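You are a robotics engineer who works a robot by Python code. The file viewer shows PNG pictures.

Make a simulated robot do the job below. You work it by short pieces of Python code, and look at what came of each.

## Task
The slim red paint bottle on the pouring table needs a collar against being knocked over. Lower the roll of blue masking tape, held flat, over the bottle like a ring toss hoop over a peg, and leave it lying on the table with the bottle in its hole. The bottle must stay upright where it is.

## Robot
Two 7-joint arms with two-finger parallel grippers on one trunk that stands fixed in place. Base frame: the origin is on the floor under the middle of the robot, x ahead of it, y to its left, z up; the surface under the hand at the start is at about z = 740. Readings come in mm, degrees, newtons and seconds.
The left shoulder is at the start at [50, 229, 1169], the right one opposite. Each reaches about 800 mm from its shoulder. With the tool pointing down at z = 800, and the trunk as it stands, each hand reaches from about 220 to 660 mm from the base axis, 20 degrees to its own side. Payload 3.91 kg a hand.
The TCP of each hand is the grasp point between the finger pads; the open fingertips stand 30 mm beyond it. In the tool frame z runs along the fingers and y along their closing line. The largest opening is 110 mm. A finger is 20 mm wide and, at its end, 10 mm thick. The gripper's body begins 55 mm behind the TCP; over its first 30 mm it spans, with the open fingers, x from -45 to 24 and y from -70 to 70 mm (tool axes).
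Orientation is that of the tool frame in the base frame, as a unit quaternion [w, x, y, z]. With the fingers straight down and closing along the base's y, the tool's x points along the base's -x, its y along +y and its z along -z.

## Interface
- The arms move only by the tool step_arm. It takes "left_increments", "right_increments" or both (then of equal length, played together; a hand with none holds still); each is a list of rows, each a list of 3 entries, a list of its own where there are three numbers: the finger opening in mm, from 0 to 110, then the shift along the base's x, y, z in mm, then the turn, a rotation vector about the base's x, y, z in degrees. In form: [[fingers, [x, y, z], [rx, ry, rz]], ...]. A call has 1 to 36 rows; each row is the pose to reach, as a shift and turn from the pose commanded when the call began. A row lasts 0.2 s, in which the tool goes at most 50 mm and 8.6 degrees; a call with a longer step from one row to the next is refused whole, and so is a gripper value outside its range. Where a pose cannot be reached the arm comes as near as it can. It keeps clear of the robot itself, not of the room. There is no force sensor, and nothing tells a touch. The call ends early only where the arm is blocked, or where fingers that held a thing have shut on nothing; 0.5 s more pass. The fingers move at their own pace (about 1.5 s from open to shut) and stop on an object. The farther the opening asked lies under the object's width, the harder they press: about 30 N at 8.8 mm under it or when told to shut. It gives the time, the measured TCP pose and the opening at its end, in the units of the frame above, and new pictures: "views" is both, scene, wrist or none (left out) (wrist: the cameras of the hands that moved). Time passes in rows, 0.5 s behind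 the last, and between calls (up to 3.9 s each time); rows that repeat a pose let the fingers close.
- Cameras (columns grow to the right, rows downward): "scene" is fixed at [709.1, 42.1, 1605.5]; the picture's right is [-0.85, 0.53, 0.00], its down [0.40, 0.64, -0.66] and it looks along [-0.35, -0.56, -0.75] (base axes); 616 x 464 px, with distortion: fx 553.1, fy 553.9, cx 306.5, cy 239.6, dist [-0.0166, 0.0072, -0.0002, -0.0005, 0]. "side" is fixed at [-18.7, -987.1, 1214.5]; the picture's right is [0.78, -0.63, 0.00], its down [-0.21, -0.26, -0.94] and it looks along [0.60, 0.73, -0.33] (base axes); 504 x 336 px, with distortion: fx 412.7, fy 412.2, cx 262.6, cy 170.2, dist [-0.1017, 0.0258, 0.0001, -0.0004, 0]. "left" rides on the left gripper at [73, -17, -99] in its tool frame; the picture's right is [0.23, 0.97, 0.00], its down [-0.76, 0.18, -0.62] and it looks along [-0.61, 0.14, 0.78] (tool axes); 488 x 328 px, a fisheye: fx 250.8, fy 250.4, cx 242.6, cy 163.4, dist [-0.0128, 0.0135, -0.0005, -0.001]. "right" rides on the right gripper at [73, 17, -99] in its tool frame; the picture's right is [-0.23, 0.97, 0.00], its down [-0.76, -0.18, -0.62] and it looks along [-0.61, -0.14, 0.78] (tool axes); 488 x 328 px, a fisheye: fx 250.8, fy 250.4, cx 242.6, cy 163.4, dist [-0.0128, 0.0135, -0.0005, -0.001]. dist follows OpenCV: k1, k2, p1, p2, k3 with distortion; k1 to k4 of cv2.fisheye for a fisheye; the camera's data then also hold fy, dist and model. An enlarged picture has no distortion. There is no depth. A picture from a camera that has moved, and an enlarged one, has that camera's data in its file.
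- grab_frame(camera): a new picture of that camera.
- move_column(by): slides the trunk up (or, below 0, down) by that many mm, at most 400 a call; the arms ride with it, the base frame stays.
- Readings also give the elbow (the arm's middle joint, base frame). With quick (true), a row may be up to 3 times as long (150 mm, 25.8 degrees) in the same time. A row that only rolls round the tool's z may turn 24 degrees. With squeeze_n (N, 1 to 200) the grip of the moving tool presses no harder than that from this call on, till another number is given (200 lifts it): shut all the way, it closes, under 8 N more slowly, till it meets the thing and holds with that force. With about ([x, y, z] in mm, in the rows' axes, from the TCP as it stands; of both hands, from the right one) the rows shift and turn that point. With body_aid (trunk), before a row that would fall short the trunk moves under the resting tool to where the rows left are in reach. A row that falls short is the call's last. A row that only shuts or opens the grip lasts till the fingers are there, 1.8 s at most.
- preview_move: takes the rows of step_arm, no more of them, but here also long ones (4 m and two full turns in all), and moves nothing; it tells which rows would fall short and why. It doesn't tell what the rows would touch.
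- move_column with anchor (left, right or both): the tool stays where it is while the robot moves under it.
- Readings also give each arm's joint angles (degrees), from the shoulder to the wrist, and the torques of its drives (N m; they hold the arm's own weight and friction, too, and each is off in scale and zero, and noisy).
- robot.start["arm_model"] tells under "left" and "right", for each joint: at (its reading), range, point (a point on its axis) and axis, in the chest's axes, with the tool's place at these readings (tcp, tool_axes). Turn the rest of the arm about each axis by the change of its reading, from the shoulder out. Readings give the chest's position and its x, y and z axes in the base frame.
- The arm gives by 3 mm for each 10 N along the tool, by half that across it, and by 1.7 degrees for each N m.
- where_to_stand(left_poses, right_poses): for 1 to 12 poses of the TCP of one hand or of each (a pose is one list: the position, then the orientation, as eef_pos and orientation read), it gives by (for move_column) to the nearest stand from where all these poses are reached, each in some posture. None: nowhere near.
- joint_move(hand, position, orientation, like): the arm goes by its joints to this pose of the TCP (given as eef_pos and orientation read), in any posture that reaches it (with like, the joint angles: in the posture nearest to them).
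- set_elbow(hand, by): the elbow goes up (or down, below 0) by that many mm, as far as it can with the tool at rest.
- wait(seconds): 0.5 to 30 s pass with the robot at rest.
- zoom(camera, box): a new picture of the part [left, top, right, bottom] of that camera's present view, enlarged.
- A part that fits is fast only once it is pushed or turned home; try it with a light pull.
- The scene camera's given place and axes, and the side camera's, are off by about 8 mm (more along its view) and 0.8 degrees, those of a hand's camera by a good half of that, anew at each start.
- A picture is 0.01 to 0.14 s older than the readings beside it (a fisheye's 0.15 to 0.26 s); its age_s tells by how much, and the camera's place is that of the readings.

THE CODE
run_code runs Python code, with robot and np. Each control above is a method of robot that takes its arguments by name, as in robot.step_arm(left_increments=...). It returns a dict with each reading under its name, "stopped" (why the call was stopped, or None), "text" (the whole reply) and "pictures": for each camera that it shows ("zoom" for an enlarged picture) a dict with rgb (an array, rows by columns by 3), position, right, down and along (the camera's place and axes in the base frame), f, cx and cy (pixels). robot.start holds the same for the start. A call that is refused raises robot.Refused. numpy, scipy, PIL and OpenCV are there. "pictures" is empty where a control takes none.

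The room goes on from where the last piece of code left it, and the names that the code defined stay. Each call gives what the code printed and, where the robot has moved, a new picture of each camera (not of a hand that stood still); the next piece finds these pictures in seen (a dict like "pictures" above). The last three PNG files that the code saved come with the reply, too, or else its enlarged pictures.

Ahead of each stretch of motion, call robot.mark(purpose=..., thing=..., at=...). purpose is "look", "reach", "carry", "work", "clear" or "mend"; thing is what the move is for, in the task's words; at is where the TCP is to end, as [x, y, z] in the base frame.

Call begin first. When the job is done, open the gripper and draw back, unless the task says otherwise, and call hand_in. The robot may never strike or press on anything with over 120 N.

Request:
begin()

```text
The code runs in /workdir/runs/start0.
t: 0.0
left_eef_pos: [411.4, -62.5, 1171.4]
left_orientation: [0.0, 0.0, 1.0, 0.001]
left_opening: 110.1
left_joint angles: [102.1, -0.8, -68.7, 76.9, 97.8, -113.0, 81.5]
left_joint torques: [12.93, 0.59, 3.25, -0.92, 0.0, 0.16, -0.05]
left_elbow: [352.5, 204.6, 1242.7]
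right_eef_pos: [391.9, -413.2, 1138.8]
right_orientation: [0.0, 0.0, 1.0, 0.0]
right_opening: 109.9
right_joint angles: [-14.9, 116.8, 24.8, 100.7, 116.8, -92.6, 20.7]
right_joint torques: [9.44, 9.81, 6.31, -2.55, -0.06, -0.01, -0.07]
right_elbow: [102.9, -502.0, 1307.0]
trunk travel left (down, up): [-389.0, 114.0]
chest position: [-0.1, -0.1, 1169.4]
chest axes: [[1.0, 0.0002, 0.0], [-0.0002, 1.0, 0.0], [0.0, 0.0, 1.0]]
at 0 s; pictures: scene, right, left, side
```

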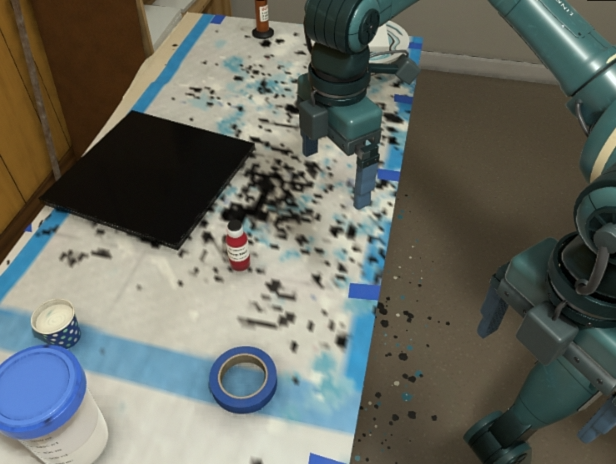

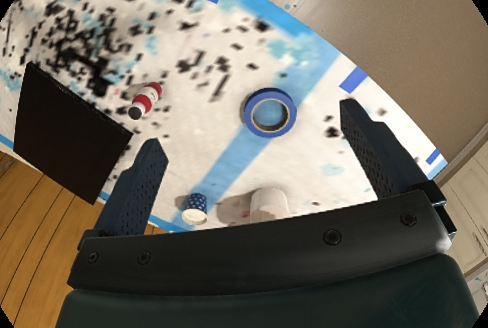

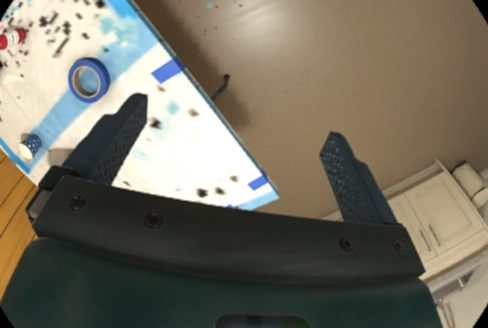

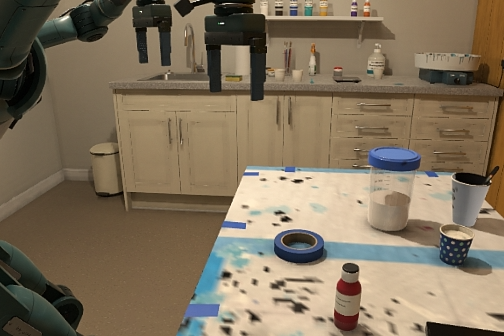

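```python
import cv2, json
from PIL import Image
print(robot.start.keys())
for k,p in robot.start['pictures'].items():
    print(k,{a:b for a,b in p.items() if a!='rgb'})
print(json.dumps(robot.start['arm_model']['right'],default=str))
Z={}
def zm(name,cam,box):
    r=robot.zoom(camera=cam,box=box)
    p=r['pictures']['zoom']; Z[name]=p
    print(name,p['rgb'].shape,{a:b for a,b in p.items() if a!='rgb'})
    Image.fromarray(p['rgb']).save(name+'.png')
    return p
zm('sc_tape','scene',[193,330,293,430])
zm('sc_bot','scene',[193,200,283,290])
zm('si_both','side',[260,220,380,336])
```

```text
dict_keys(['stopped', 'text', 't', 'left_eef_pos', 'left_orientation', 'left_opening', 'left_joint angles', 'left_joint torques', 'left_elbow', 'right_eef_pos', 'right_orientation', 'right_opening', 'right_joint angles', 'right_joint torques', 'right_elbow', 'trunk travel left (down, up)', 'chest position', 'chest axes', 'pictures', 'arm_model'])
scene {'position': array([ 709.1,   42.1, 1605.5]), 'right': array([-0.8498,  0.5271,  0.    ]), 'down': array([ 0.3968,  0.6397, -0.6583]), 'along': array([-0.347 , -0.5595, -0.7527]), 'f': 553.1, 'cx': 306.5, 'cy': 239.6, 'fy': 553.9, 'dist': array([-0.0166,  0.0072, -0.0002, -0.0005,  0.    ]), 'model': 'radial', 'age_s': 0.062}
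right {'position': array([ 319.9, -396. , 1238.5]), 'right': array([ 0.2291,  0.9734, -0.    ]), 'down': array([ 0.7614, -0.1791,  0.6231]), 'along': array([ 0.6064, -0.1428, -0.7821]), 'f': 250.8, 'cx': 242.6, 'cy': 163.4, 'fy': 250.4, 'dist': array([-0.0128,  0.0135, -0.0005, -0.001 ]), 'model': 'fisheye', 'age_s': 0.252}
left {'position': array([ 337.7,  -78.7, 1271.7]), 'right': array([-0.2266,  0.974 ,  0.001 ]), 'down': array([0.7625, 0.1768, 0.6223]), 'along': array([ 0.606 ,  0.1417, -0.7827]), 'f': 250.8, 'cx': 242.6, 'cy': 163.4, 'fy': 250.4, 'dist': array([-0.0128,  0.0135, -0.0005, -0.001 ]), 'model': 'fisheye', 'age_s': 0.23}
side {'position': array([ -18.7, -987.1, 1214.5]), 'right': array([ 0.7752, -0.6317,  0.    ]), 'down': array([-0.2079, -0.2552, -0.9443]), 'along': array([ 0.5965,  0.732 , -0.3292]), 'f': 412.7, 'cx': 262.6, 'cy': 170.2, 'fy': 412.2, 'dist': array([-1.017e-01,  2.580e-02,  1.000e-04, -4.000e-04,  0.000e+00]), 'model': 'radial', 'age_s': 0.104}
{"at": [-14.95, 116.78, 24.84, 100.71, 116.85, -92.58, 20.67], "range": [[-66.0, 170.0], [-23.0, 147.0], [-147.0, 147.0], [2.0, 144.0], [-164.0, 164.0], [-115.0, 115.0], [-172.0, 172.0]], "point": [[50.0, -164.6, 0.0], [50.0, -229.0, 0.0], [60.8, -312.0, 40.5], [105.5, -502.0, 137.5], [201.1, -485.0, 150.9], [391.9, -413.2, 160.1], [391.9, -413.3, 105.1]], "axis": [[0.0, -1.0, 0.0], [-0.9662, 0.0, 0.2579], [0.1162, -0.8928, 0.4353], [-0.1969, 0.4088, 0.8911], [0.9349, 0.3519, 0.0452], [0.3523, -0.9359, 0.0004], [0.0003, -0.0003, -1.0]], "slides": [false, false, false, false, false, false, false], "tcp": [391.9, -413.3, -29.9], "tool_axes": [[-1.0, 0.0008, -0.0003], [0.0008, 1.0, -0.0003], [0.0003, -0.0003, -1.0]]}
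sc_tape (462, 616, 3) {'position': array([ 709.1,   42.1, 1605.5]), 'right': array([-0.8498,  0.5271,  0.    ]), 'down': array([ 0.3968,  0.6397, -0.6583]), 'along': array([-0.347 , -0.5595, -0.7527]), 'f': 2547.5, 'cx': 600.9, 'cy': -415.9, 'age_s': 0.062}
sc_bot (462, 616, 3) {'position': array([ 709.1,   42.1, 1605.5]), 'right': array([-0.8498,  0.5271,  0.    ]), 'down': array([ 0.3968,  0.6397, -0.6583]), 'along': array([-0.347 , -0.5595, -0.7527]), 'f': 2841.1, 'cx': 660.0, 'cy': 203.0, 'age_s': 0.062}
si_both (332, 504, 3) {'position': array([ -18.7, -987.1, 1214.5]), 'right': array([ 0.7752, -0.6317,  0.    ]), 'down': array([-0.2079, -0.2552, -0.9443]), 'along': array([ 0.5965,  0.732 , -0.3292]), 'f': 1138.5, 'cx': 89.5, 'cy': -137.8, 'age_s': 0.104}
at 0 s; pictures: sc_tape.png, sc_bot.png, si_both.png
```

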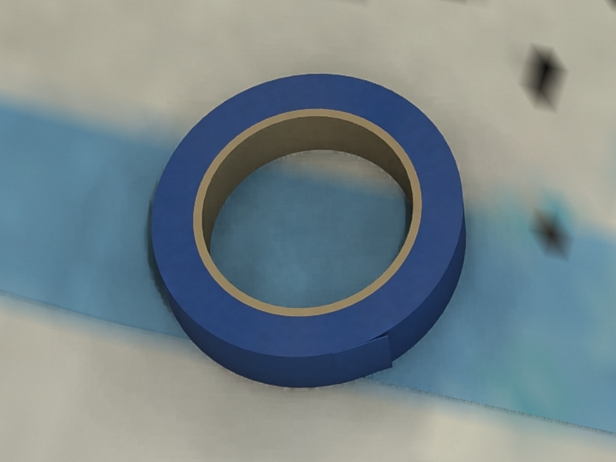

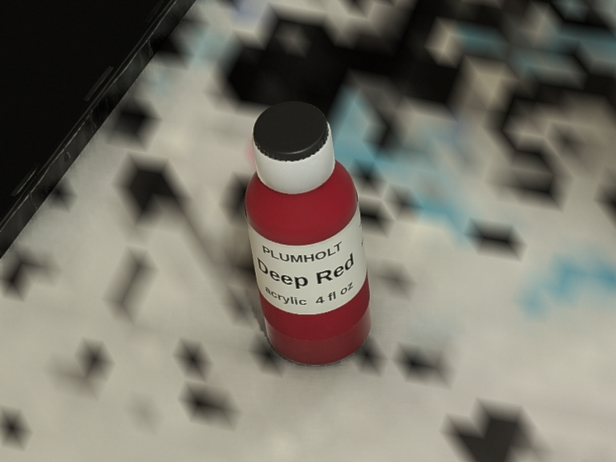

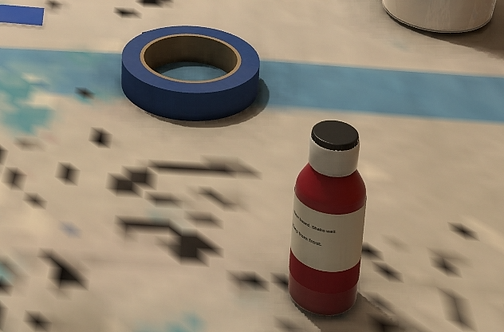

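```python
zm('r_tape','right',[229,80,309,145])
zm('r_bot','right',[110,70,185,130])
zm('l_both','left',[0,15,125,115])
```

```text
r_tape (488, 488, 3) {'position': array([ 319.9, -396. , 1238.5]), 'right': array([ 0.2291,  0.9734, -0.    ]), 'down': array([ 0.7614, -0.1791,  0.6231]), 'along': array([ 0.6064, -0.1428, -0.7821]), 'f': 1440.1, 'cx': 80.8, 'cy': 553.0, 'age_s': 0.252}
r_bot (488, 488, 3) {'position': array([ 319.9, -396. , 1238.5]), 'right': array([ 0.2291,  0.9734, -0.    ]), 'down': array([ 0.7614, -0.1791,  0.6231]), 'along': array([ 0.6064, -0.1428, -0.7821]), 'f': 1268.7, 'cx': 786.3, 'cy': 608.0, 'age_s': 0.252}
l_both (488, 488, 3) {'position': array([ 337.7,  -78.7, 1271.7]), 'right': array([-0.2266,  0.974 ,  0.001 ]), 'down': array([0.7625, 0.1768, 0.6223]), 'along': array([ 0.606 ,  0.1417, -0.7827]), 'f': 252.6, 'cx': 541.5, 'cy': 541.5, 'age_s': 0.23}
at 0 s; pictures: r_tape.png, r_bot.png, l_both.png
```

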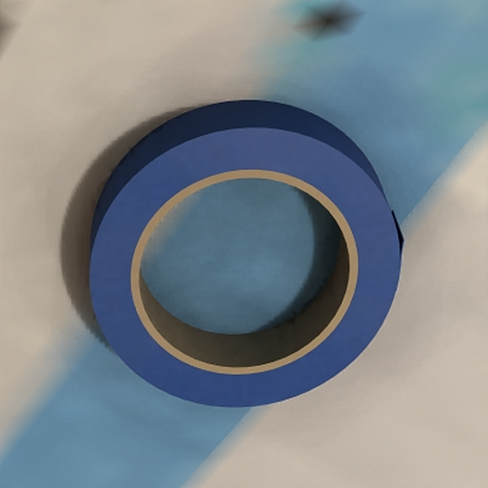

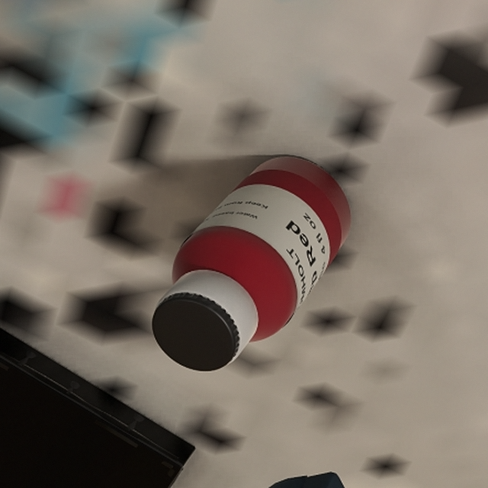

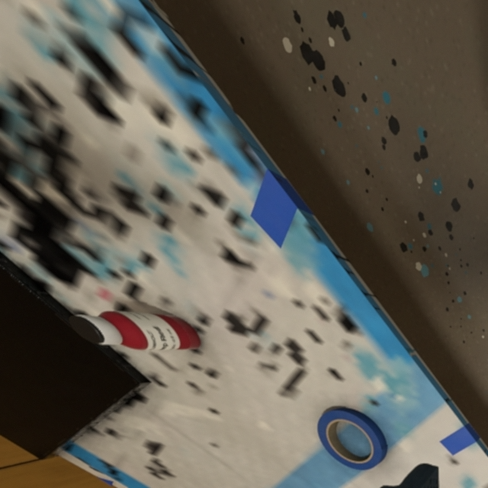

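```python
zm('si_tape','side',[260,220,344,276])
zm('si_bot','side',[305,256,395,336])
zm('sc_far','scene',[220,0,320,75])
```

```text
si_tape (332, 504, 3) {'position': array([ -18.7, -987.1, 1214.5]), 'right': array([ 0.7752, -0.6317,  0.    ]), 'down': array([-0.2079, -0.2552, -0.9443]), 'along': array([ 0.5965,  0.732 , -0.3292]), 'f': 2394.7, 'cx': 20.7, 'cy': -289.9, 'age_s': 0.104}
si_bot (332, 504, 3) {'position': array([ -18.7, -987.1, 1214.5]), 'right': array([ 0.7752, -0.6317,  0.    ]), 'down': array([-0.2079, -0.2552, -0.9443]), 'along': array([ 0.5965,  0.732 , -0.3292]), 'f': 1626.6, 'cx': -100.2, 'cy': -340.5, 'age_s': 0.104}
sc_far (462, 616, 3) {'position': array([ 709.1,   42.1, 1605.5]), 'right': array([-0.8498,  0.5271,  0.    ]), 'down': array([ 0.3968,  0.6397, -0.6583]), 'along': array([-0.347 , -0.5595, -0.7527]), 'f': 3392.9, 'cx': 532.0, 'cy': 1471.6, 'age_s': 0.062}
at 0 s; pictures: si_tape.png, si_bot.png, sc_far.png
```

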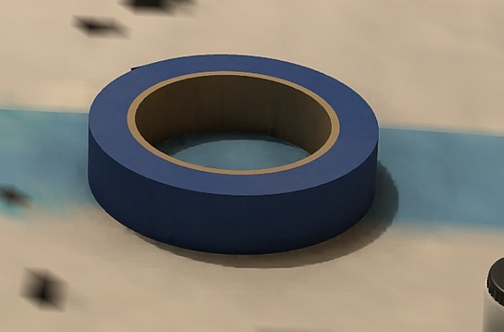

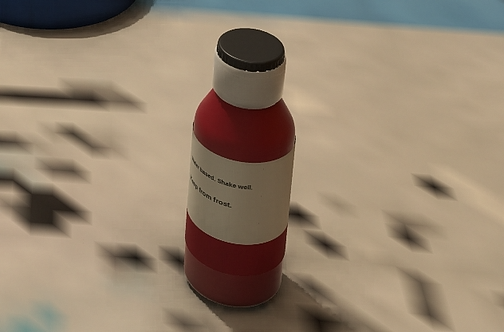

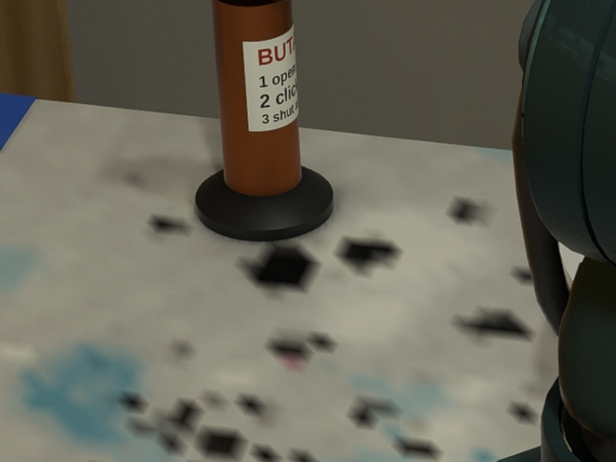

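```python
def ray(p,u,v):
    d=p['along']+p['right']*(u-p['cx'])/p['f']+p['down']*(v-p['cy'])/p['f']
    return np.array(p['position'],float),d/np.linalg.norm(d)
def tri(rs):
    A=np.zeros((3,3));b=np.zeros(3)
    for o,d in rs:
        M=np.eye(3)-np.outer(d,d);A+=M;b+=M@o
    x=np.linalg.solve(A,b)
    return x,[np.round((x-o)-d*((x-o)@d),1) for o,d in rs]
def onz(p,u,v,z):
    o,d=ray(p,u,v);return o+d*(z-o[2])/d[2]
def proj(p,X):
    X=np.asarray(X,float)-p['position']
    z=X@p['along']
    return np.stack([p['cx']+p['f']*(X@p['right'])/z,p['cy']+p['f']*(X@p['down'])/z],-1)
print(tri([ray(Z['sc_tape'],307.5,212.5),ray(Z['r_tape'],244.5,271.5),ray(Z['si_tape'],233.5,122)]))
print(tri([ray(Z['sc_bot'],290.5,128),ray(Z['r_bot'],194,334),ray(Z['si_bot'],250,46)]))
for z in (755,765,775):
    for n,pts in dict(sc_tape=[(307.5,212.5),(194,218),(421,208),(152,220),(464,205),(202,218),(413,208)],r_tape=[(244.5,271.5),(131,275),(358,265),(90,280),(401,255),(139,275),(350,265)],si_tape=[(233.5,122),(127,118),(340,125),(88,120),(379,128),(135,118),(332,125)]).items():
        P=[onz(Z[n],*q,z) for q in pts]
        print(z,n,P[0].round(1),[round(np.linalg.norm(P[i]-P[i+1]),1) for i in (1,3,5)])
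```

```text
(array([ 572.93944791, -392.13247834,  754.11413472]), [array([ 4.7, -3.5,  1. ]), array([-4.8,  2.3, -2.5]), array([0. , 1.2, 1.5])])
(array([ 457.5042799 , -629.37906897,  846.78871203]), [array([ 4. , -4.1,  2.2]), array([-4.3,  3.2, -3.5]), array([0.3, 0.9, 1.3])])
755 sc_tape [ 568.5 -387.7  755. ] [np.float64(82.6), np.float64(113.5), np.float64(76.8)]
755 r_tape [ 578.6 -394.5  755. ] [np.float64(84.1), np.float64(115.0), np.float64(78.1)]
755 si_tape [ 569.8 -396.4  755. ] [np.float64(82.9), np.float64(113.0), np.float64(76.7)]
765 sc_tape [ 570.2 -382.6  765. ] [np.float64(81.6), np.float64(112.2), np.float64(75.9)]
765 r_tape [ 573.2 -394.5  765. ] [np.float64(82.3), np.float64(112.6), np.float64(76.5)]
765 si_tape [ 557.  -409.3  765. ] [np.float64(81.1), np.float64(110.6), np.float64(75.0)]
775 sc_tape [ 571.8 -377.6  775. ] [np.float64(80.7), np.float64(110.9), np.float64(75.0)]
775 r_tape [ 567.9 -394.5  775. ] [np.float64(80.6), np.float64(110.3), np.float64(74.9)]
775 si_tape [ 544.2 -422.1  775. ] [np.float64(79.3), np.float64(108.1), np.float64(73.3)]
at 0 s; pictures: none, as the robot has not moved
```

```python
zm('si_grip','side',[170,0,320,110])
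zm('sc_grip','scene',[270,40,440,220])
r=robot.grab_frame(camera='right'); F0=r['pictures']['right']
Image.fromarray(F0['rgb']).resize((1464,984),Image.BICUBIC).save('f0.png')
```

```text
si_grip (332, 504, 3) {'position': array([ -18.7, -987.1, 1214.5]), 'right': array([ 0.7752, -0.6317,  0.    ]), 'down': array([-0.2079, -0.2552, -0.9443]), 'along': array([ 0.5965,  0.732 , -0.3292]), 'f': 1203.0, 'cx': 304.5, 'cy': 507.8, 'age_s': 0.104}
sc_grip (462, 616, 3) {'position': array([ 709.1,   42.1, 1605.5]), 'right': array([-0.8498,  0.5271,  0.    ]), 'down': array([ 0.3968,  0.6397, -0.6583]), 'along': array([-0.347 , -0.5595, -0.7527]), 'f': 1417.3, 'cx': 183.0, 'cy': 512.0, 'age_s': 0.062}
at 0 s; pictures: si_grip.png, sc_grip.png, f0.png
```

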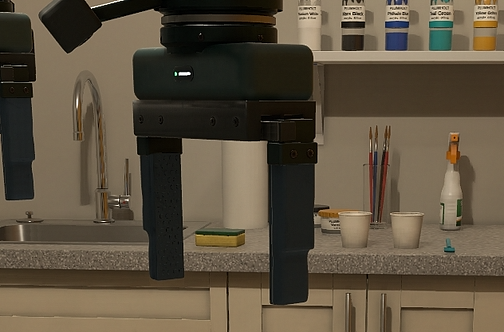

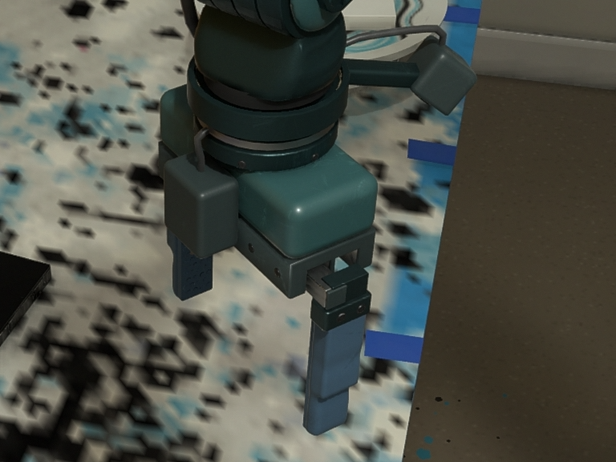

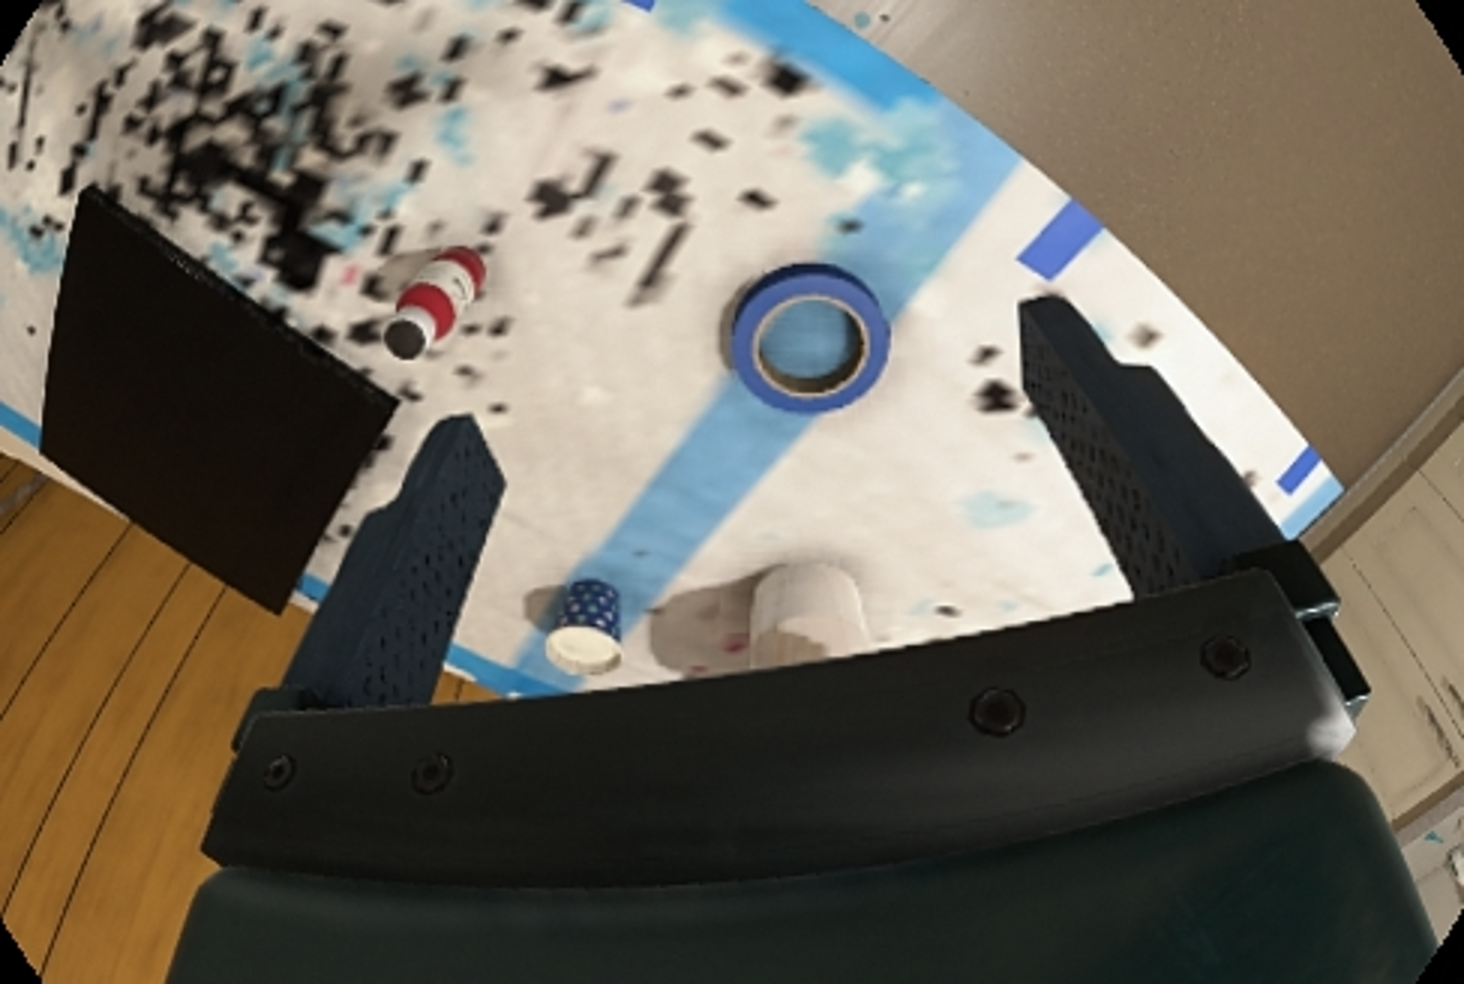

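```python
zm('r_fL','right',[110,125,180,195])
zm('r_fR','right',[325,85,395,155])
zm('si_fing','side',[195,55,280,111])
```

```text
r_fL (488, 488, 3) {'position': array([ 319.9, -396. , 1238.5]), 'right': array([ 0.2291,  0.9734, -0.    ]), 'down': array([ 0.7614, -0.1791,  0.6231]), 'along': array([ 0.6064, -0.1428, -0.7821]), 'f': 1451.3, 'cx': 857.9, 'cy': 266.5, 'age_s': 0.252}
r_fR (488, 488, 3) {'position': array([ 319.9, -396. , 1238.5]), 'right': array([ 0.2291,  0.9734, -0.    ]), 'down': array([ 0.7614, -0.1791,  0.6231]), 'along': array([ 0.6064, -0.1428, -0.7821]), 'f': 1265.2, 'cx': -432.2, 'cy': 503.0, 'age_s': 0.252}
si_fing (332, 504, 3) {'position': array([ -18.7, -987.1, 1214.5]), 'right': array([ 0.7752, -0.6317,  0.    ]), 'down': array([-0.2079, -0.2552, -0.9443]), 'along': array([ 0.5965,  0.732 , -0.3292]), 'f': 2394.7, 'cx': 399.1, 'cy': 676.2, 'age_s': 0.104}
at 0 s; pictures: r_fL.png, r_fR.png, si_fing.png
```

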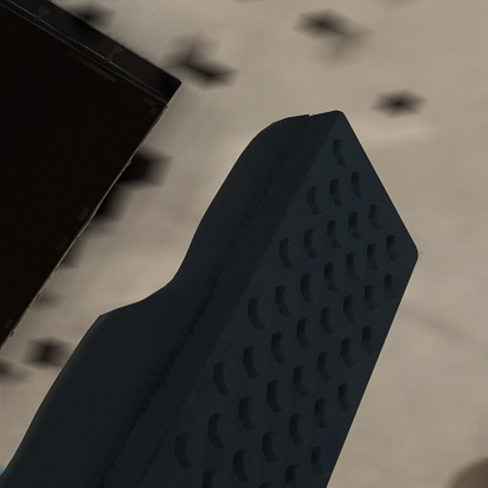

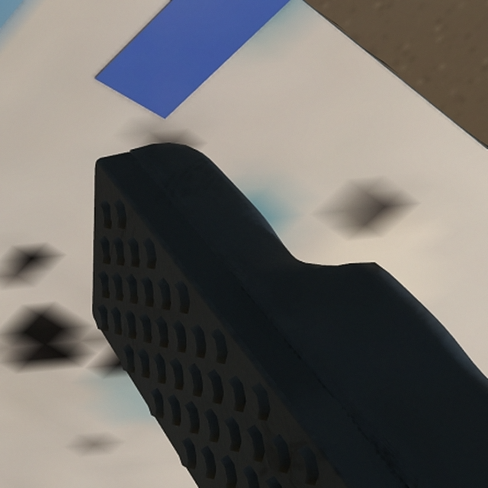

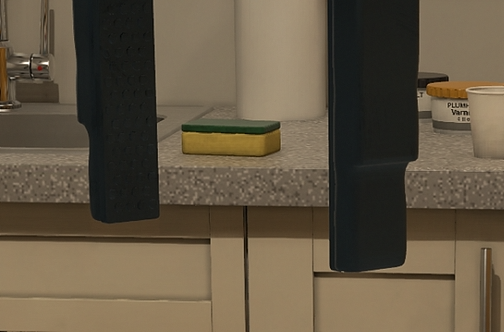

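```python
from scipy.spatial.transform import Rotation as Rot
from scipy.optimize import least_squares
from scipy.ndimage import map_coordinates, gaussian_filter
def q2R(q): return Rot.from_quat([q[1],q[2],q[3],q[0]]).as_matrix()
def R2q(R):
    q=Rot.from_matrix(R).as_quat(); return [q[3],q[0],q[1],q[2]]
def circ(c,r,n=120,a0=0,a1=360):
    a=np.radians(np.linspace(a0,a1,n,endpoint=False))
    return np.array(c,float)+r*np.stack([np.cos(a),np.sin(a),0*a],1)
def rays(p,uv):
    uv=np.atleast_2d(uv)
    d=p['along']+np.outer((uv[:,0]-p['cx'])/p['f'],p['right'])+np.outer((uv[:,1]-p['cy'])/p['f'],p['down'])
    return d
def onzs(p,uv,z):
    d=rays(p,uv); return p['position']+d*((z-p['position'][2])/d[:,2])[:,None]
def fitc(P,c,r):
    s=least_squares(lambda x:np.hypot(P[:,0]-x[0],P[:,1]-x[1])-x[2],[c[0],c[1],r],loss='cauchy',f_scale=0.2)
    return s.x,s.fun
def edge_circle(p,c,r,w=1.3,a0=0,a1=360,it=3,n=120):
    im=gaussian_filter(np.sqrt(p['rgb'].astype(float)),(0.8,0.8,0))
    c=np.array(c,float)
    for k in range(it):
        ds=np.linspace(-w,w,41)
        U=np.stack([proj(p,circ(c,r+d,n,a0,a1)) for d in ds],1)
        V=np.stack([map_coordinates(im[...,ch],[U[...,1],U[...,0]],order=3,mode='nearest') for ch in range(3)],-1)
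        G=np.linalg.norm(np.gradient(V,axis=1),axis=-1)
        j=G.argmax(1); uv=U[np.arange(n),j]
        ok=(j>0)&(j<40)&(uv[:,0]>2)&(uv[:,1]>2)&(uv[:,0]<im.shape[1]-3)&(uv[:,1]<im.shape[0]-3)
        uv=uv[ok]
        x,res=fitc(onzs(p,uv,c[2]),c,r); c[:2]=x[:2]; r=x[2]
    good=np.abs(res)<0.4
    return uv[good],c,r,res[good].std(),good.sum()
E={}
for n,cc,rr in [('sc_tape',(307.5,212.5),41.3),('r_tape',(244.5,271.5),42.05),('si_tape',(233.5,120),41.45)]:
    c=onz(Z[n],*cc,755)
    uv,c,r,s,k=edge_circle(Z[n],c,rr+0.5,w=2); E[n,'core']=uv; print(n,'core',c.round(1),round(r,2),round(s,2),k)
    uv,c2,r2,s,k=edge_circle(Z[n],c,r-3); E[n,'hole']=uv; print(n,'hole',c2.round(1),round(r2,2),round(s,2),k)
    uv,c2,r2,s,k=edge_circle(Z[n],c,r*1.37); E[n,'outer']=uv; print(n,'outer',c2.round(1),round(r2,2),round(s,2),k)
for n,cc in [('sc_bot',(290.5,128)),('r_bot',(194,334)),('si_bot',(250,46))]:
    print(n,onz(Z[n],*cc,847))
# heights along vertical lines
def zat(p,xy,v):
    zs=np.linspace(700,900,2001); uv=proj(p,np.stack([0*zs+xy[0],0*zs+xy[1],zs],1)); i=np.abs(uv[:,1]-v).argmin(); return zs[i],uv[i]
p=Z['si_tape']; e=onz(p,232,195.5,755); print('tape bottom',zat(p,e,254))
p=Z['sc_tape']; e=onz(p,298,356.5,755); print('tape bottom',zat(p,e,387.5))
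p=Z['r_tape']; e=onz(p,250,127.5,755); print('tape bottom',zat(p,e,99.5))
p=Z['si_bot']; b=onz(p,250,46,847)
for (u0,u1,v) in [(217,283,48),(214,285,75),(193,295,145),(184,283,275)]:
    z,uv=zat(p,b,v); X=np.array([b[0],b[1],z]); d=(X-p['position'])@p['along']; print('bottle',z,uv,(u1-u0)*d/p['f']*0.978)
h=b[:2]-p['position'][:2];h/=np.linalg.norm(h); print('base',zat(p,b[:2]-h*20,307))
print('canvas',[onz(Z['r_bot'],*q,731).round() for q in [(195,447),(0,326),(168,487)]])
R0=q2R(robot.start['right_orientation']);T0=np.array(robot.start['right_eef_pos'])
for n,y in (('r_fL',-55),('r_fR',55)):
    print(n,[proj(Z[n],T0+R0@np.array([x,y,30])).round() for x in (10,-10)])
```

```text
sc_tape core [ 568.  -388.9  755. ] 41.56 0.09 120
sc_tape hole [ 568. -389.  755.] 38.37 0.07 120
sc_tape outer [ 568.  -388.8  755. ] 56.57 0.13 111
r_tape core [ 580.5 -395.1  755. ] 42.21 0.08 120
r_tape hole [ 580.5 -395.2  755. ] 39.03 0.08 120
r_tape outer [ 580.5 -395.1  755. ] 57.58 0.13 111
si_tape core [ 570.4 -395.2  755. ] 41.26 0.12 120
si_tape hole [ 570.4 -395.2  755. ] 38.1 0.14 120
si_tape outer [ 570.4 -395.2  755. ] 56.19 0.17 111
sc_bot [ 454.36195663 -623.16807982  847.        ]
r_bot [ 462.97678201 -634.55383205  847.        ]
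si_bot [ 455.29737602 -631.69436144  847.        ]
tape bottom (np.float64(730.3), array([230.09087913, 253.90483604]))
tape bottom (np.float64(729.0), array([304.40033023, 387.50343682]))
tape bottom (np.float64(729.3), array([243.35177303,  99.47585709]))
bottle 846.1 [249.85131503  48.01015794] 26.356252464172304
bottle 833.3 [247.6444628   74.97609213] 28.532819645625285
bottle 799.3 [241.91540611 144.98049185] 41.67724250152273
bottle 733.0 [231.26965252 275.06291728] 41.75061320470553
base (np.float64(732.9), array([228.65715138, 306.98555022]))
canvas [array([ 557., -734.,  731.]), array([ 483., -785.,  731.]), array([ 574., -758.,  731.])]
r_fL [array([313.,  66.]), array([395., 218.])]
r_fR [array([ 51., 121.]), array([ 50., 285.])]
at 0 s; pictures: none, as the robot has not moved
```

```python
def camid(n): return {'sc':0,'si':1,'r':2}[n.split('_')[0].rstrip('0123456789')]
def corr(p,c):
    R=np.stack([p['right'],p['down'],p['along']],1)
    R2=R@Rot.from_rotvec(np.radians(c[3:])).as_matrix()
    q=dict(p); q['position']=p['position']+R@c[:3]; q['right'],q['down'],q['along']=R2.T
    return q
PT={'cap':[('sc_bot',290.5,128),('r_bot',194,334),('si_bot',250,46)]}
FING=[('r_fL',T0+R0@np.array([10,-55,30]),342,108),('r_fL',T0+R0@np.array([-10,-55,30]),420,256),
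      ('r_fR',T0+R0@np.array([10,55,30]),96,158),('r_fR',T0+R0@np.array([-10,55,30]),92,316),
      ('si_fing',T0+R0@np.array([-10,55,30]),160,218),('si_fing',T0+R0@np.array([10,-55,30]),330,269)]
def bundle():
    names=list(PT)
    def f(x,split=False):
        C=x[:18].reshape(3,6); t=x[18:21]; rad=dict(core=x[21],hole=x[22],outer=x[23]); P=x[24:].reshape(-1,3)
        out={}
        out['prior']=(C/np.array([[5,5,9,.5,.5,.5],[5,5,9,.5,.5,.5],[3,3,5,.3,.3,.3]])).ravel()
        for (n,k),uv in E.items():
            Q=onzs(corr(Z[n],C[camid(n)]),uv,t[2]); out[n,k]=(np.hypot(*(Q-t)[:,:2].T)-rad[k])/0.35/np.sqrt(len(uv)/2)
        for nm,X in zip(names,P):
            for n,u,v in PT[nm]:
                q=corr(Z[n],C[camid(n)]); out[nm,n]=(proj(q,X)-[u,v])*((X-q['position'])@q['along'])/q['f']/0.6
        for i,(n,X,u,v) in enumerate(FING):
            q=corr(Z[n],C[camid(n)]); out[i,n]=(proj(q,X)-[u,v])*((X-q['position'])@q['along'])/q['f']/0.8
        return out if split else np.concatenate(list(out.values()))
    x0=np.r_[np.zeros(18),573,-392,755,41,38,56,np.ravel([tri([ray(Z[n],u,v) for n,u,v in PT[k]])[0] for k in names])]
    s=least_squares(f,x0); x=s.x; sd=np.sqrt(np.diag(np.linalg.inv(s.jac.T@s.jac)))
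    print(x[:18].reshape(3,6).round(2)); print('tape',x[18:24].round(1),sd[18:21].round(1))
    for i,k in enumerate(names): print(k,x[24+3*i:27+3*i].round(1),sd[24+3*i:27+3*i].round(1))
    print({k:round(float(np.linalg.norm(v)),1) for k,v in f(x,True).items()})
    return x
X=bundle()
def Rtool(alpha,theta):
    a,t=np.radians([alpha,theta]); h=np.array([np.cos(a),np.sin(a),0]); up=np.array([0,0,1.])
    z=h*np.sin(t)-up*np.cos(t); x=h*np.cos(t)+up*np.sin(t)
    return np.stack([x,np.cross(z,x),z],1)
def path(p0,R0,p1,R1,g0,g1,n,via=None):
    rv=Rot.from_matrix(R1@R0.T).as_rotvec(degrees=True); rows=[]
    for i in range(1,n+1):
        u=i/n; s=0.5-0.5*np.cos(np.pi*u)
        p=p0+(p1-p0)*s if via is None else (1-s)**2*p0+2*s*(1-s)*via+s*s*p1
        rows.append([float(g0+(g1-g0)*min(1,u*1.5)),[float(v) for v in p-p0],[float(v) for v in rv*s]])
    return rows
for al in (-90,-70):
  Rg=Rtool(al,42)
  for c in (X[18:21],X[24:27]):
    p=np.r_[c[:2],760]+Rg[:,1]*47-np.r_[Rg[:2,2],0]*20
    print(al,p.round(),robot.preview_move(right_increments=path(T0,R0,p,Rg,110,50,20))['text'])
```

```text
[[-2.96 -1.88  6.19  0.3  -0.29  0.32]
 [-0.91 -2.05 -0.99  0.22  0.26  0.09]
 [-3.59 -4.2   2.27  0.02 -0.02 -0.03]]
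tape [ 571.5 -398.4  762.    41.2   38.1   56.2] [2.4 1.6 3.5]
cap [ 457.1 -632.5  851.4] [1.7 2.  2.8]
{'prior': 2.5, ('sc_tape', 'core'): 0.3, ('sc_tape', 'hole'): 0.2, ('sc_tape', 'outer'): 0.5, ('r_tape', 'core'): 0.4, ('r_tape', 'hole'): 0.3, ('r_tape', 'outer'): 0.5, ('si_tape', 'core'): 0.3, ('si_tape', 'hole'): 0.3, ('si_tape', 'outer'): 0.4, ('cap', 'sc_bot'): 0.1, ('cap', 'r_bot'): 0.1, ('cap', 'si_bot'): 0.0, (0, 'r_fL'): 0.5, (1, 'r_fL'): 0.3, (2, 'r_fR'): 0.4, (3, 'r_fR'): 0.5, (4, 'si_fing'): 0.9, (5, 'si_fing'): 0.7}
-90 [ 524. -385.  760.] right hand would fall short: row 13, 14, 15, 16, 17, 18, 19, 20 (row 13: joint 1, 2 at its end (1 is at the shoulder); short by 27.0 mm and 6.0 degrees; another posture of the arm reaches the last pose; with body_aid the robot looks for a place from which the rows are in reach)
-90 [ 410. -619.  760.] right hand would fall short: row 15, 16, 17, 18, 19, 20 (row 15: joint 1 at its end (1 is at the shoulder); short by 17.0 mm and 4.0 degrees; another posture of the arm reaches the last pose; with body_aid the robot looks for a place from which the rows are in reach)
-70 [ 523. -402.  760.] right hand would fall short: row 13, 14, 15, 16, 17, 18, 19, 20 (row 13: joint 1, 2 at its end (1 is at the shoulder); short by 8.0 mm and 2.0 degrees; another posture of the arm reaches the last pose; with body_aid the robot looks for a place from which the rows are in reach)
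-70 [ 408. -636.  760.] right hand would fall short: row 16, 17, 18, 19, 20 (row 16: joint 1 at its end (1 is at the shoulder); short by 22.0 mm and 6.0 degrees; another posture of the arm reaches the last pose; with body_aid the robot looks for a place from which the rows are in reach)
at 0 s; pictures: scene, side
```

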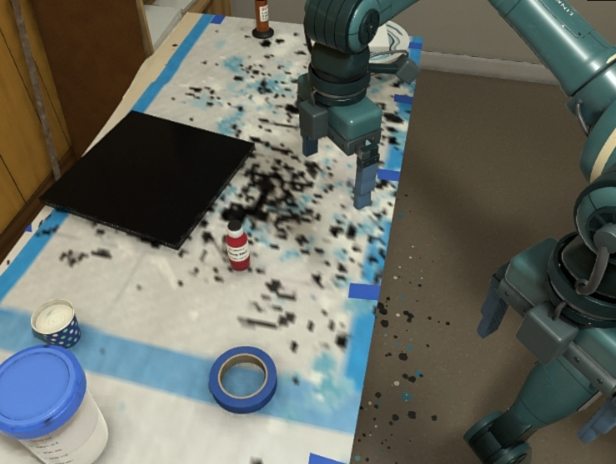

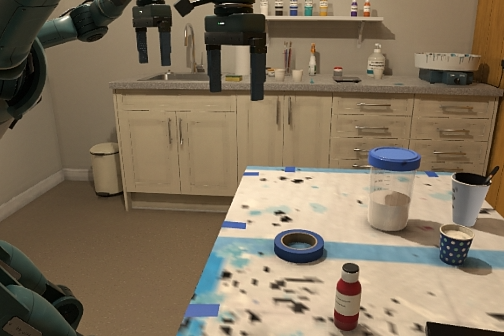

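```python
AM=robot.start['arm_model']['right']
def fk(q,chest=np.array([0,0,1169.4])):
    R=np.eye(3);t=np.zeros(3);pts=[]
    for i in range(7):
        a=np.array(AM['axis'][i]);p=np.array(AM['point'][i]); pts.append(R@p+t+chest)
        Ri=Rot.from_rotvec(a*np.radians(q[i]-AM['at'][i])).as_matrix()
        t=t+R@(p-Ri@p);R=R@Ri
    return R@np.array(AM['tcp'])+t+chest,R@np.array(AM['tool_axes']).T,pts
def multi(p0,R0,wps):
    rows=[];pa,Ra=p0,R0
    for pb,Rb,n in wps:
        rv=Rot.from_matrix(Rb@Ra.T).as_rotvec()
        for i in range(1,n+1):
            s=i/n;R=Rot.from_rotvec(rv*s).as_matrix()@Ra
            rows.append([50.,(pa+(pb-pa)*s-p0).tolist(),Rot.from_matrix(R@R0.T).as_rotvec(degrees=True).tolist()])
        pa,Ra=pb,Rb
    return rows
tp=np.array([571.5,-398.4,768]);bt=np.array([457,-632.5,768]);up=np.array([0,0,1.])
for al,al2,sg in [(-50,-70,1),(-30,-60,1),(-110,-110,1),(-130,-130,1),(-130,-130,-1),(-110,-110,-1),(90,90,-1),(70,50,-1),(50,30,-1),(30,20,-1),(30,20,1),(60,40,1)]:
    Ra,Rb=Rtool(al,40),Rtool(al2,40)
    pa=tp+sg*Ra[:,1]*47-np.r_[Ra[:2,2],0]*20; pb=bt+sg*Rb[:,1]*53-np.r_[Rb[:2,2],0]*20
    rows=multi(T0,R0,[(pa+up*70,Ra,16),(pa,Ra,3),(pa+up*150,Ra,4),(pb+up*150,Rb,6),(pb,Rb,4)])
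    print(al,al2,sg,robot.preview_move(right_increments=rows)['text'])
```

```text
-50 -70 1 right hand would fall short: row 16, 17, 18, 19, 20, 21, 32, 33 (row 16: joint 1, 2 at its end (1 is at the shoulder); short by 20.0 mm and 8.0 degrees; another posture of the arm reaches the last pose; with body_aid the robot looks for a place from which the rows are in reach)
-30 -60 1 right hand would fall short: row 17, 18, 19, 20, 33 (row 17: joint 1, 2 at its end (1 is at the shoulder); short by 26.0 mm and 0.0 degrees; another posture of the arm reaches the last pose; with body_aid the robot looks for a place from which the rows are in reach)
-110 -110 1 right hand would fall short: row 12, 13, 14, 15, 16, 17, 18, 19, 20, 21, 22, 23, 24, 25, 31, 32, 33 (row 12: joint 1, 2 at its end (1 is at the shoulder); short by 17.0 mm and 4.0 degrees; another posture of the arm reaches the last pose; with body_aid the robot looks for a place from which the rows are in reach)
-130 -130 1 right hand would fall short: row 11, 12, 13, 14, 15, 16, 17, 18, 19, 20, 21, 22, 23, 24, 25, 26, 27, 30, 31, 32, 33 (row 11: joint 1, 2 at its end (1 is at the shoulder); short by 13.0 mm and 2.0 degrees; another posture of the arm reaches the last pose; with body_aid the robot looks for a place from which the rows are in reach)
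-130 -130 -1 right hand would fall short: row 10, 11, 12, 13, 14, 15, 16, 17, 18, 19, 20, 21, 22, 23, 24, 25, 26, 27, 28, 29, 30, 31, 32, 33 (row 10: joint 1, 2 at its end (1 is at the shoulder); short by 22.0 mm and 4.0 degrees; no clear posture reaches the last pose from here; with body_aid the robot looks for a place from which the rows are in reach)
-110 -110 -1 right hand would fall short: row 10, 11, 12, 13, 14, 15, 16, 17, 18, 19, 20, 21, 22, 23, 24, 25, 26, 27, 28, 29, 30, 31, 32, 33 (row 10: joint 1, 2 at its end (1 is at the shoulder); short by 15.0 mm and 3.0 degrees; the last pose is in reach with the trunk moved by -100.0 mm; with body_aid the robot looks for a place from which the rows are in reach)
90 90 -1 right hand would fall short: row 12, 13, 14, 15, 16, 17, 18, 19, 20, 21, 22, 23, 24, 25, 26, 27, 28, 29, 30, 31, 32, 33 (row 12: joint 1, 5 at its end (1 is at the shoulder); short by 10.0 mm and 3.0 degrees; no clear posture reaches the last pose from here; with body_aid the robot looks for a place from which the rows are in reach)
70 50 -1 right hand would fall short: row 13, 14, 15, 16, 17, 18, 19, 20, 21, 22, 23, 30, 31, 32, 33 (row 13: joint 1, 5 at its end (1 is at the shoulder); short by 10.0 mm and 3.0 degrees; another posture of the arm reaches the last pose; with body_aid the robot looks for a place from which the rows are in reach)
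50 30 -1 right hand would fall short: row 14, 15, 16, 17, 18, 19, 20, 21, 22 (row 14: joint 1, 5 at its end (1 is at the shoulder); short by 7.0 mm and 2.0 degrees; another posture of the arm reaches the last pose; with body_aid the robot looks for a place from which the rows are in reach)
30 20 -1 right hand would fall short: row 15, 16, 17, 18, 19, 20, 21 (row 15: joint 1, 5 at its end (1 is at the shoulder); short by 8.0 mm and 3.0 degrees; another posture of the arm reaches the last pose; with body_aid the robot looks for a place from which the rows are in reach)
30 20 1 right hand would fall short: row 13, 14, 15, 16, 17, 18, 19, 20, 21, 22, 27, 28, 29, 30, 31, 32, 33 (row 13: joint 1, 5 at its end (1 is at the shoulder); short by 11.0 mm and 4.0 degrees; the last pose is in reach with the trunk moved by -100.0 mm; with body_aid the robot looks for a place from which the rows are in reach)
60 40 1 right hand would fall short: row 11, 12, 13, 14, 15, 16, 17, 18, 19, 20, 21, 22, 23, 24, 25, 26, 27, 28, 29, 30, 31, 32, 33 (row 11: joint 1, 5 at its end (1 is at the shoulder); short by 14.0 mm and 4.0 degrees; no clear posture reaches the last pose from here; with body_aid the robot looks for a place from which the rows are in reach)
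at 0 s; pictures: scene, side
```

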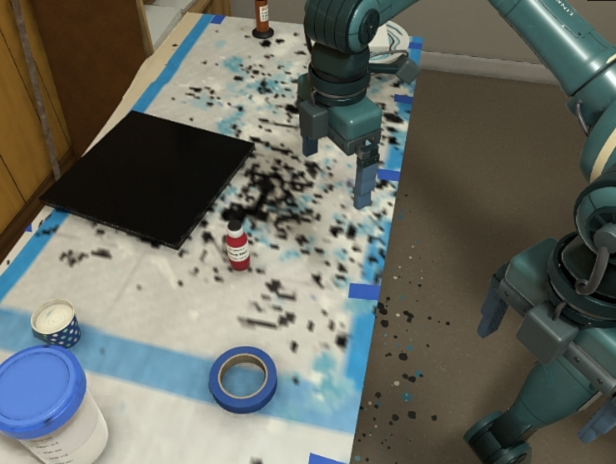

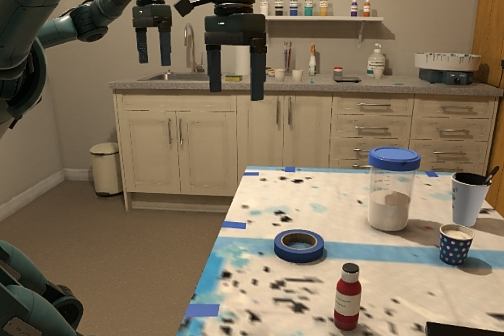

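```python
lo,hi=np.array(AM['range']).T; q0=np.array(AM['at'])
def ik(p,R,qs,dz=0,w=0.02,qr=None):
    ch=np.array([0,0,1169.4+dz]); qr=qs if qr is None else qr
    def f(q):
        P,Rq,_=fk(q,ch); return np.r_[P-p,5*Rot.from_matrix(Rq@R.T).as_rotvec(degrees=True),w*(q-qr)]
    s=least_squares(f,np.clip(qs,lo+6,hi-6),bounds=(lo+5,hi-5)); return s.x,np.linalg.norm(s.fun[:6])
for al,al2 in [(-50,-70),(-70,-80)]:
    Ra,Rb=Rtool(al,40),Rtool(al2,40)
    pa=tp+Ra[:,1]*47-np.r_[Ra[:2,2],0]*20; pb=bt+Rb[:,1]*53-np.r_[Rb[:2,2],0]*20
    W=[(pa+up*80,Ra),(pa,Ra),(pa+up*150,Ra),(pb+up*150,Rb),(pb,Rb)]
    for dz in (-150,-220):
        q=q0.copy(); q[6]=-100
        for p,R in W:
            q,e=ik(p,R,q,dz); print(al,dz,q.round(),round(e,1),fk(q,np.array([0,0,1169.4+dz]))[2][3].round())
    for qs in ([10,30,0,70,90,-60,-100],[50,50,-40,70,90,-60,-100]):
        q=np.array(qs,float)
        for i,(p,R) in enumerate(W):
            q,e=ik(p,R,q,0); print(al,'flip',q.round(),round(e,1),fk(q)[2][3].round())
            if i==0: print('   path',[fk(q0+(q-q0)*s)[0].round().tolist() for s in (.25,.5,.75,1)])
```

```text
-50 -150 [-49. 132.  27. 103.  67. -62. -72.] 0.0 [ 224. -453. 1147.]
-50 -150 [-61. 135.  26. 100.  58. -56. -61.] 0.0 [ 256. -441. 1113.]
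-50 -150 [-40. 131.  30. 103.  74. -68. -81.] 0.0 [ 200. -457. 1168.]
-50 -150 [ -5. 121. -17.  98.  76. -58. -90.] 0.0 [  83. -496. 1174.]
-50 -150 [-33. 111.  -6.  95.  56. -51. -72.] 0.0 [ 125. -520. 1100.]
-50 -220 [-39. 133.  27. 103.  76. -66. -81.] 0.0 [ 200. -450. 1107.]
-50 -220 [-50. 133.  26. 103.  66. -60. -70.] 0.0 [ 229. -448. 1078.]
-50 -220 [-33. 132.  32.  99.  82. -73. -90.] 0.0 [ 182. -452. 1121.]
-50 -220 [   2.  119.  -10.   95.   79.  -70. -101.] 0.0 [  63. -501. 1099.]
-50 -220 [ -9. 106. -12.  98.  60. -63. -86.] 0.0 [  83. -528. 1027.]
-50 flip [  28.   45.  -33.   94.   13.  -85. -105.] 0.0 [ 172. -440.  977.]
   path [[389.0, -526.0, 1059.0], [398.0, -565.0, 956.0], [445.0, -526.0, 872.0], [527.0, -419.0, 848.0]]
-50 flip [  25.   40.  -36.   83.    7.  -74. -101.] 0.0 [ 167. -421.  955.]
-50 flip [  33.   47.  -30.  100.   18.  -94. -108.] 0.0 [ 184. -450.  997.]
-50 flip [  -1.   58.   13.   95.   22.  -86. -115.] 0.0 [  67. -495. 1010.]
-50 flip [   0.   47.    2.   78.   10.  -66. -110.] 0.0 [  72. -456.  958.]
-50 flip [ 46.  56. -62.  94.  26. -80. -89.] 0.0 [ 193. -475. 1045.]
   path [[380.0, -527.0, 1056.0], [386.0, -561.0, 950.0], [439.0, -519.0, 868.0], [527.0, -419.0, 848.0]]
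-50 flip [ 41.  50. -66.  83.  20. -71. -85.] 0.0 [ 197. -455. 1015.]
-50 flip [ 52.  59. -59. 100.  31. -87. -93.] 0.0 [ 194. -485. 1069.]
-50 flip [ 46.  88. -64.  95.  45. -68. -88.] 0.0 [  76. -538. 1157.]
-50 flip [ 35.  74. -70.  78.  33. -54. -76.] 0.0 [ 116. -521. 1088.]
-70 -150 [-53. 142.  29.  97.  79. -72. -57.] 0.0 [ 261. -412. 1156.]
-70 -150 [-61. 142.  27.  97.  72. -65. -50.] 16.0 [ 277. -413. 1125.]
-70 -150 [-45. 141.  31.  96.  84. -77. -65.] 0.0 [ 237. -416. 1183.]
-70 -150 [-12. 122. -10.  97.  78. -66. -81.] 0.0 [ 103. -493. 1175.]
-70 -150 [-41. 117.  -1.  94.  63. -55. -62.] 0.0 [ 157. -505. 1113.]
-70 -220 [-44. 142.  30.  96.  85. -76. -65.] 0.0 [ 237. -412. 1117.]
-70 -220 [-55. 142.  29.  96.  78. -71. -56.] 0.0 [ 264. -412. 1080.]
-70 -220 [-39. 141.  34.  93.  88. -84. -73.] 0.0 [ 218. -416. 1132.]
-70 -220 [ -5. 118.  -1.  93.  78. -79. -91.] 0.0 [  82. -502. 1094.]
-70 -220 [-22. 110.  -1.  97.  63. -69. -75.] 0.0 [ 108. -521. 1038.]
-70 flip [ 36.  39. -40.  87.  10. -99. -88.] 0.0 [ 209. -414.  977.]
   path [[377.0, -537.0, 1054.0], [380.0, -571.0, 940.0], [432.0, -520.0, 855.0], [523.0, -402.0, 848.0]]
-70 flip [ 33.  35. -43.  76.   6. -88. -83.] 0.0 [ 204. -395.  956.]
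-70 flip [  41.   41.  -37.   93.   13. -108.  -91.] 0.0 [ 221. -424.  998.]
-70 flip [  5.  66.  -2.  94.  27. -90. -98.] 0.0 [  81. -512. 1045.]
-70 flip [  6.  53. -12.  77.  14. -73. -93.] 0.0 [  91. -474.  982.]
-70 flip [ 53.  48. -68.  87.  28. -94. -73.] 0.0 [ 231. -447. 1041.]
   path [[368.0, -533.0, 1049.0], [370.0, -556.0, 931.0], [426.0, -502.0, 850.0], [523.0, -402.0, 848.0]]
-70 flip [ 48.  43. -71.  76.  24. -85. -69.] 0.0 [ 232. -425. 1012.]
-70 flip [  58.   51.  -65.   93.   32. -102.  -77.] 0.0 [ 233. -458. 1066.]
-70 flip [ 51.  84. -67.  94.  44. -78. -80.] 0.0 [  93. -536. 1145.]
-70 flip [ 40.  71. -73.  77.  35. -63. -70.] 0.0 [ 132. -515. 1081.]
at 0 s; pictures: none, as the robot has not moved
```

```python
def grasp_pose(c,ztab,al,rad=45,back=10.7,th=45,dl=4):
    R=Rtool(al,th); h=np.array([np.cos(np.radians(al)),np.sin(np.radians(al)),0])
    return np.r_[c[:2],ztab+dl+30*np.cos(np.radians(th))+10*np.sin(np.radians(th))]+R[:,1]*rad-h*back,R
for al,al2 in [(-55,-60),(-45,-55),(-45,-45),(-35,-50)]:
  for dz in (170,220):
    pa,Ra=grasp_pose(tp,737+dz,al); pb,Rb=grasp_pose(bt,737+dz,al2,56,12.7)
    rows=multi(T0,R0,[(pa+up*70,Ra,16),(pa,Ra,3),(pa+up*150,Ra,4),(pb+up*150,Rb,6),(pb,Rb,4),(pb-Rb[:,2]*100+up*80,Rb,3)])
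    print(al,al2,dz,pa.round(),pb.round(),robot.preview_move(right_increments=rows)['text'])
```

```text
-55 -60 170 [ 529. -415.  939.] [ 402. -650.  939.] every row is in reach
-55 -60 220 [ 529. -415.  989.] [ 402. -650.  989.] every row is in reach
-45 -55 170 [ 532. -423.  939.] [ 404. -654.  939.] every row is in reach
-45 -55 220 [ 532. -423.  989.] [ 404. -654.  989.] every row is in reach
-45 -45 170 [ 532. -423.  939.] [ 408. -663.  939.] every row is in reach
-45 -45 220 [ 532. -423.  989.] [ 408. -663.  989.] every row is in reach
-35 -50 170 [ 537. -429.  939.] [ 406. -659.  939.] every row is in reach
-35 -50 220 [ 537. -429.  989.] [ 406. -659.  989.] every row is in reach
at 0 s; pictures: scene, side
```

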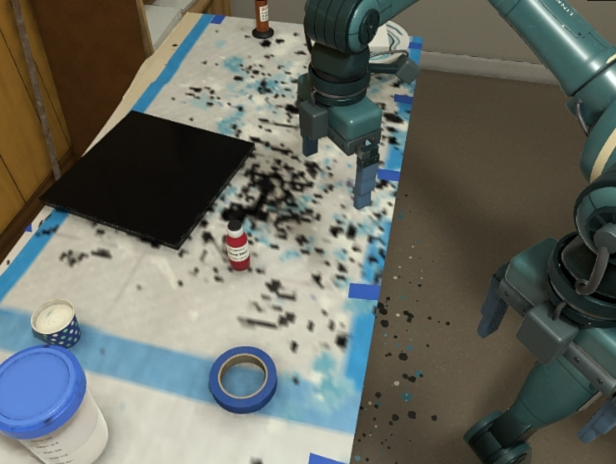

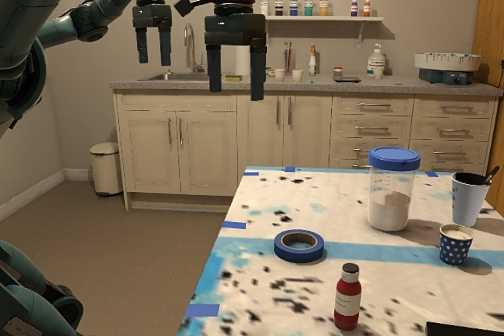

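```python
def prof(n,k=3):
    v=np.array([min(1,(i+0.7)/k,(n-i-0.3)/k) for i in range(n)]); return np.cumsum(v)/v.sum()
def path(p0,R0,p1,R1,g0,g1,n,via=None,k=3):
    rv=Rot.from_matrix(R1@R0.T).as_rotvec(degrees=True); rows=[]
    for s in prof(n,k):
        p=p0+(p1-p0)*s if via is None else (1-s)**2*p0+2*s*(1-s)*via+s*s*p1
        rows.append([float(g0+(g1-g0)*min(1,s*1.5)),(p-p0).tolist(),(rv*s).tolist()])
    return rows
AL=-55
pa,Ra=grasp_pose(tp,737,AL)
P1=pa+up*270
rows=path(T0,R0,P1,Ra,46,46,19)
print(robot.preview_move(right_increments=rows)['text'])
robot.mark(purpose='reach',thing='roll of blue masking tape',at=pa.round(1).tolist())
r1=robot.step_arm(right_increments=rows)
print(r1['text']); print(P1,R2q(Ra))
```

```text
every row is in reach
t: 4.3
left_eef_pos: [411.5, -62.4, 1171.3]
left_orientation: [0.0, 0.0, 1.0, 0.001]
left_opening: 110.1
left_joint angles: [102.1, -0.8, -68.7, 76.9, 97.8, -113.0, 81.6]
left_joint torques: [12.98, 0.34, 3.28, -1.08, 0.04, 0.16, -0.04]
left_elbow: [352.5, 204.6, 1242.7]
right_eef_pos: [530.0, -414.1, 1039.2]
right_orientation: [0.178, 0.819, -0.426, 0.34]
right_opening: 46.1
right_joint angles: [-44.9, 136.4, 27.0, 103.3, 68.5, -68.1, -67.7]
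right_joint torques: [13.31, 5.06, 5.35, -2.7, -0.72, -0.21, -0.08]
right_elbow: [227.5, -436.9, 1319.2]
right joints allow a turn about the tool's z of: [250.0, -110.0]
trunk travel left (down, up): [-389.0, 114.0]
chest position: [-0.0, -0.0, 1169.7]
chest axes: [[1.0, 0.0, -0.0001], [0.0, 1.0, -0.0001], [0.0001, 0.0001, 1.0]]
[ 528.50089014 -415.44601276 1039.28427125] [np.float64(0.1767035442026031), np.float64(0.8194911538891425), np.float64(-0.42660009293331813), np.float64(0.3394443501856599)]
at 4 s; pictures: scene, right, side
```

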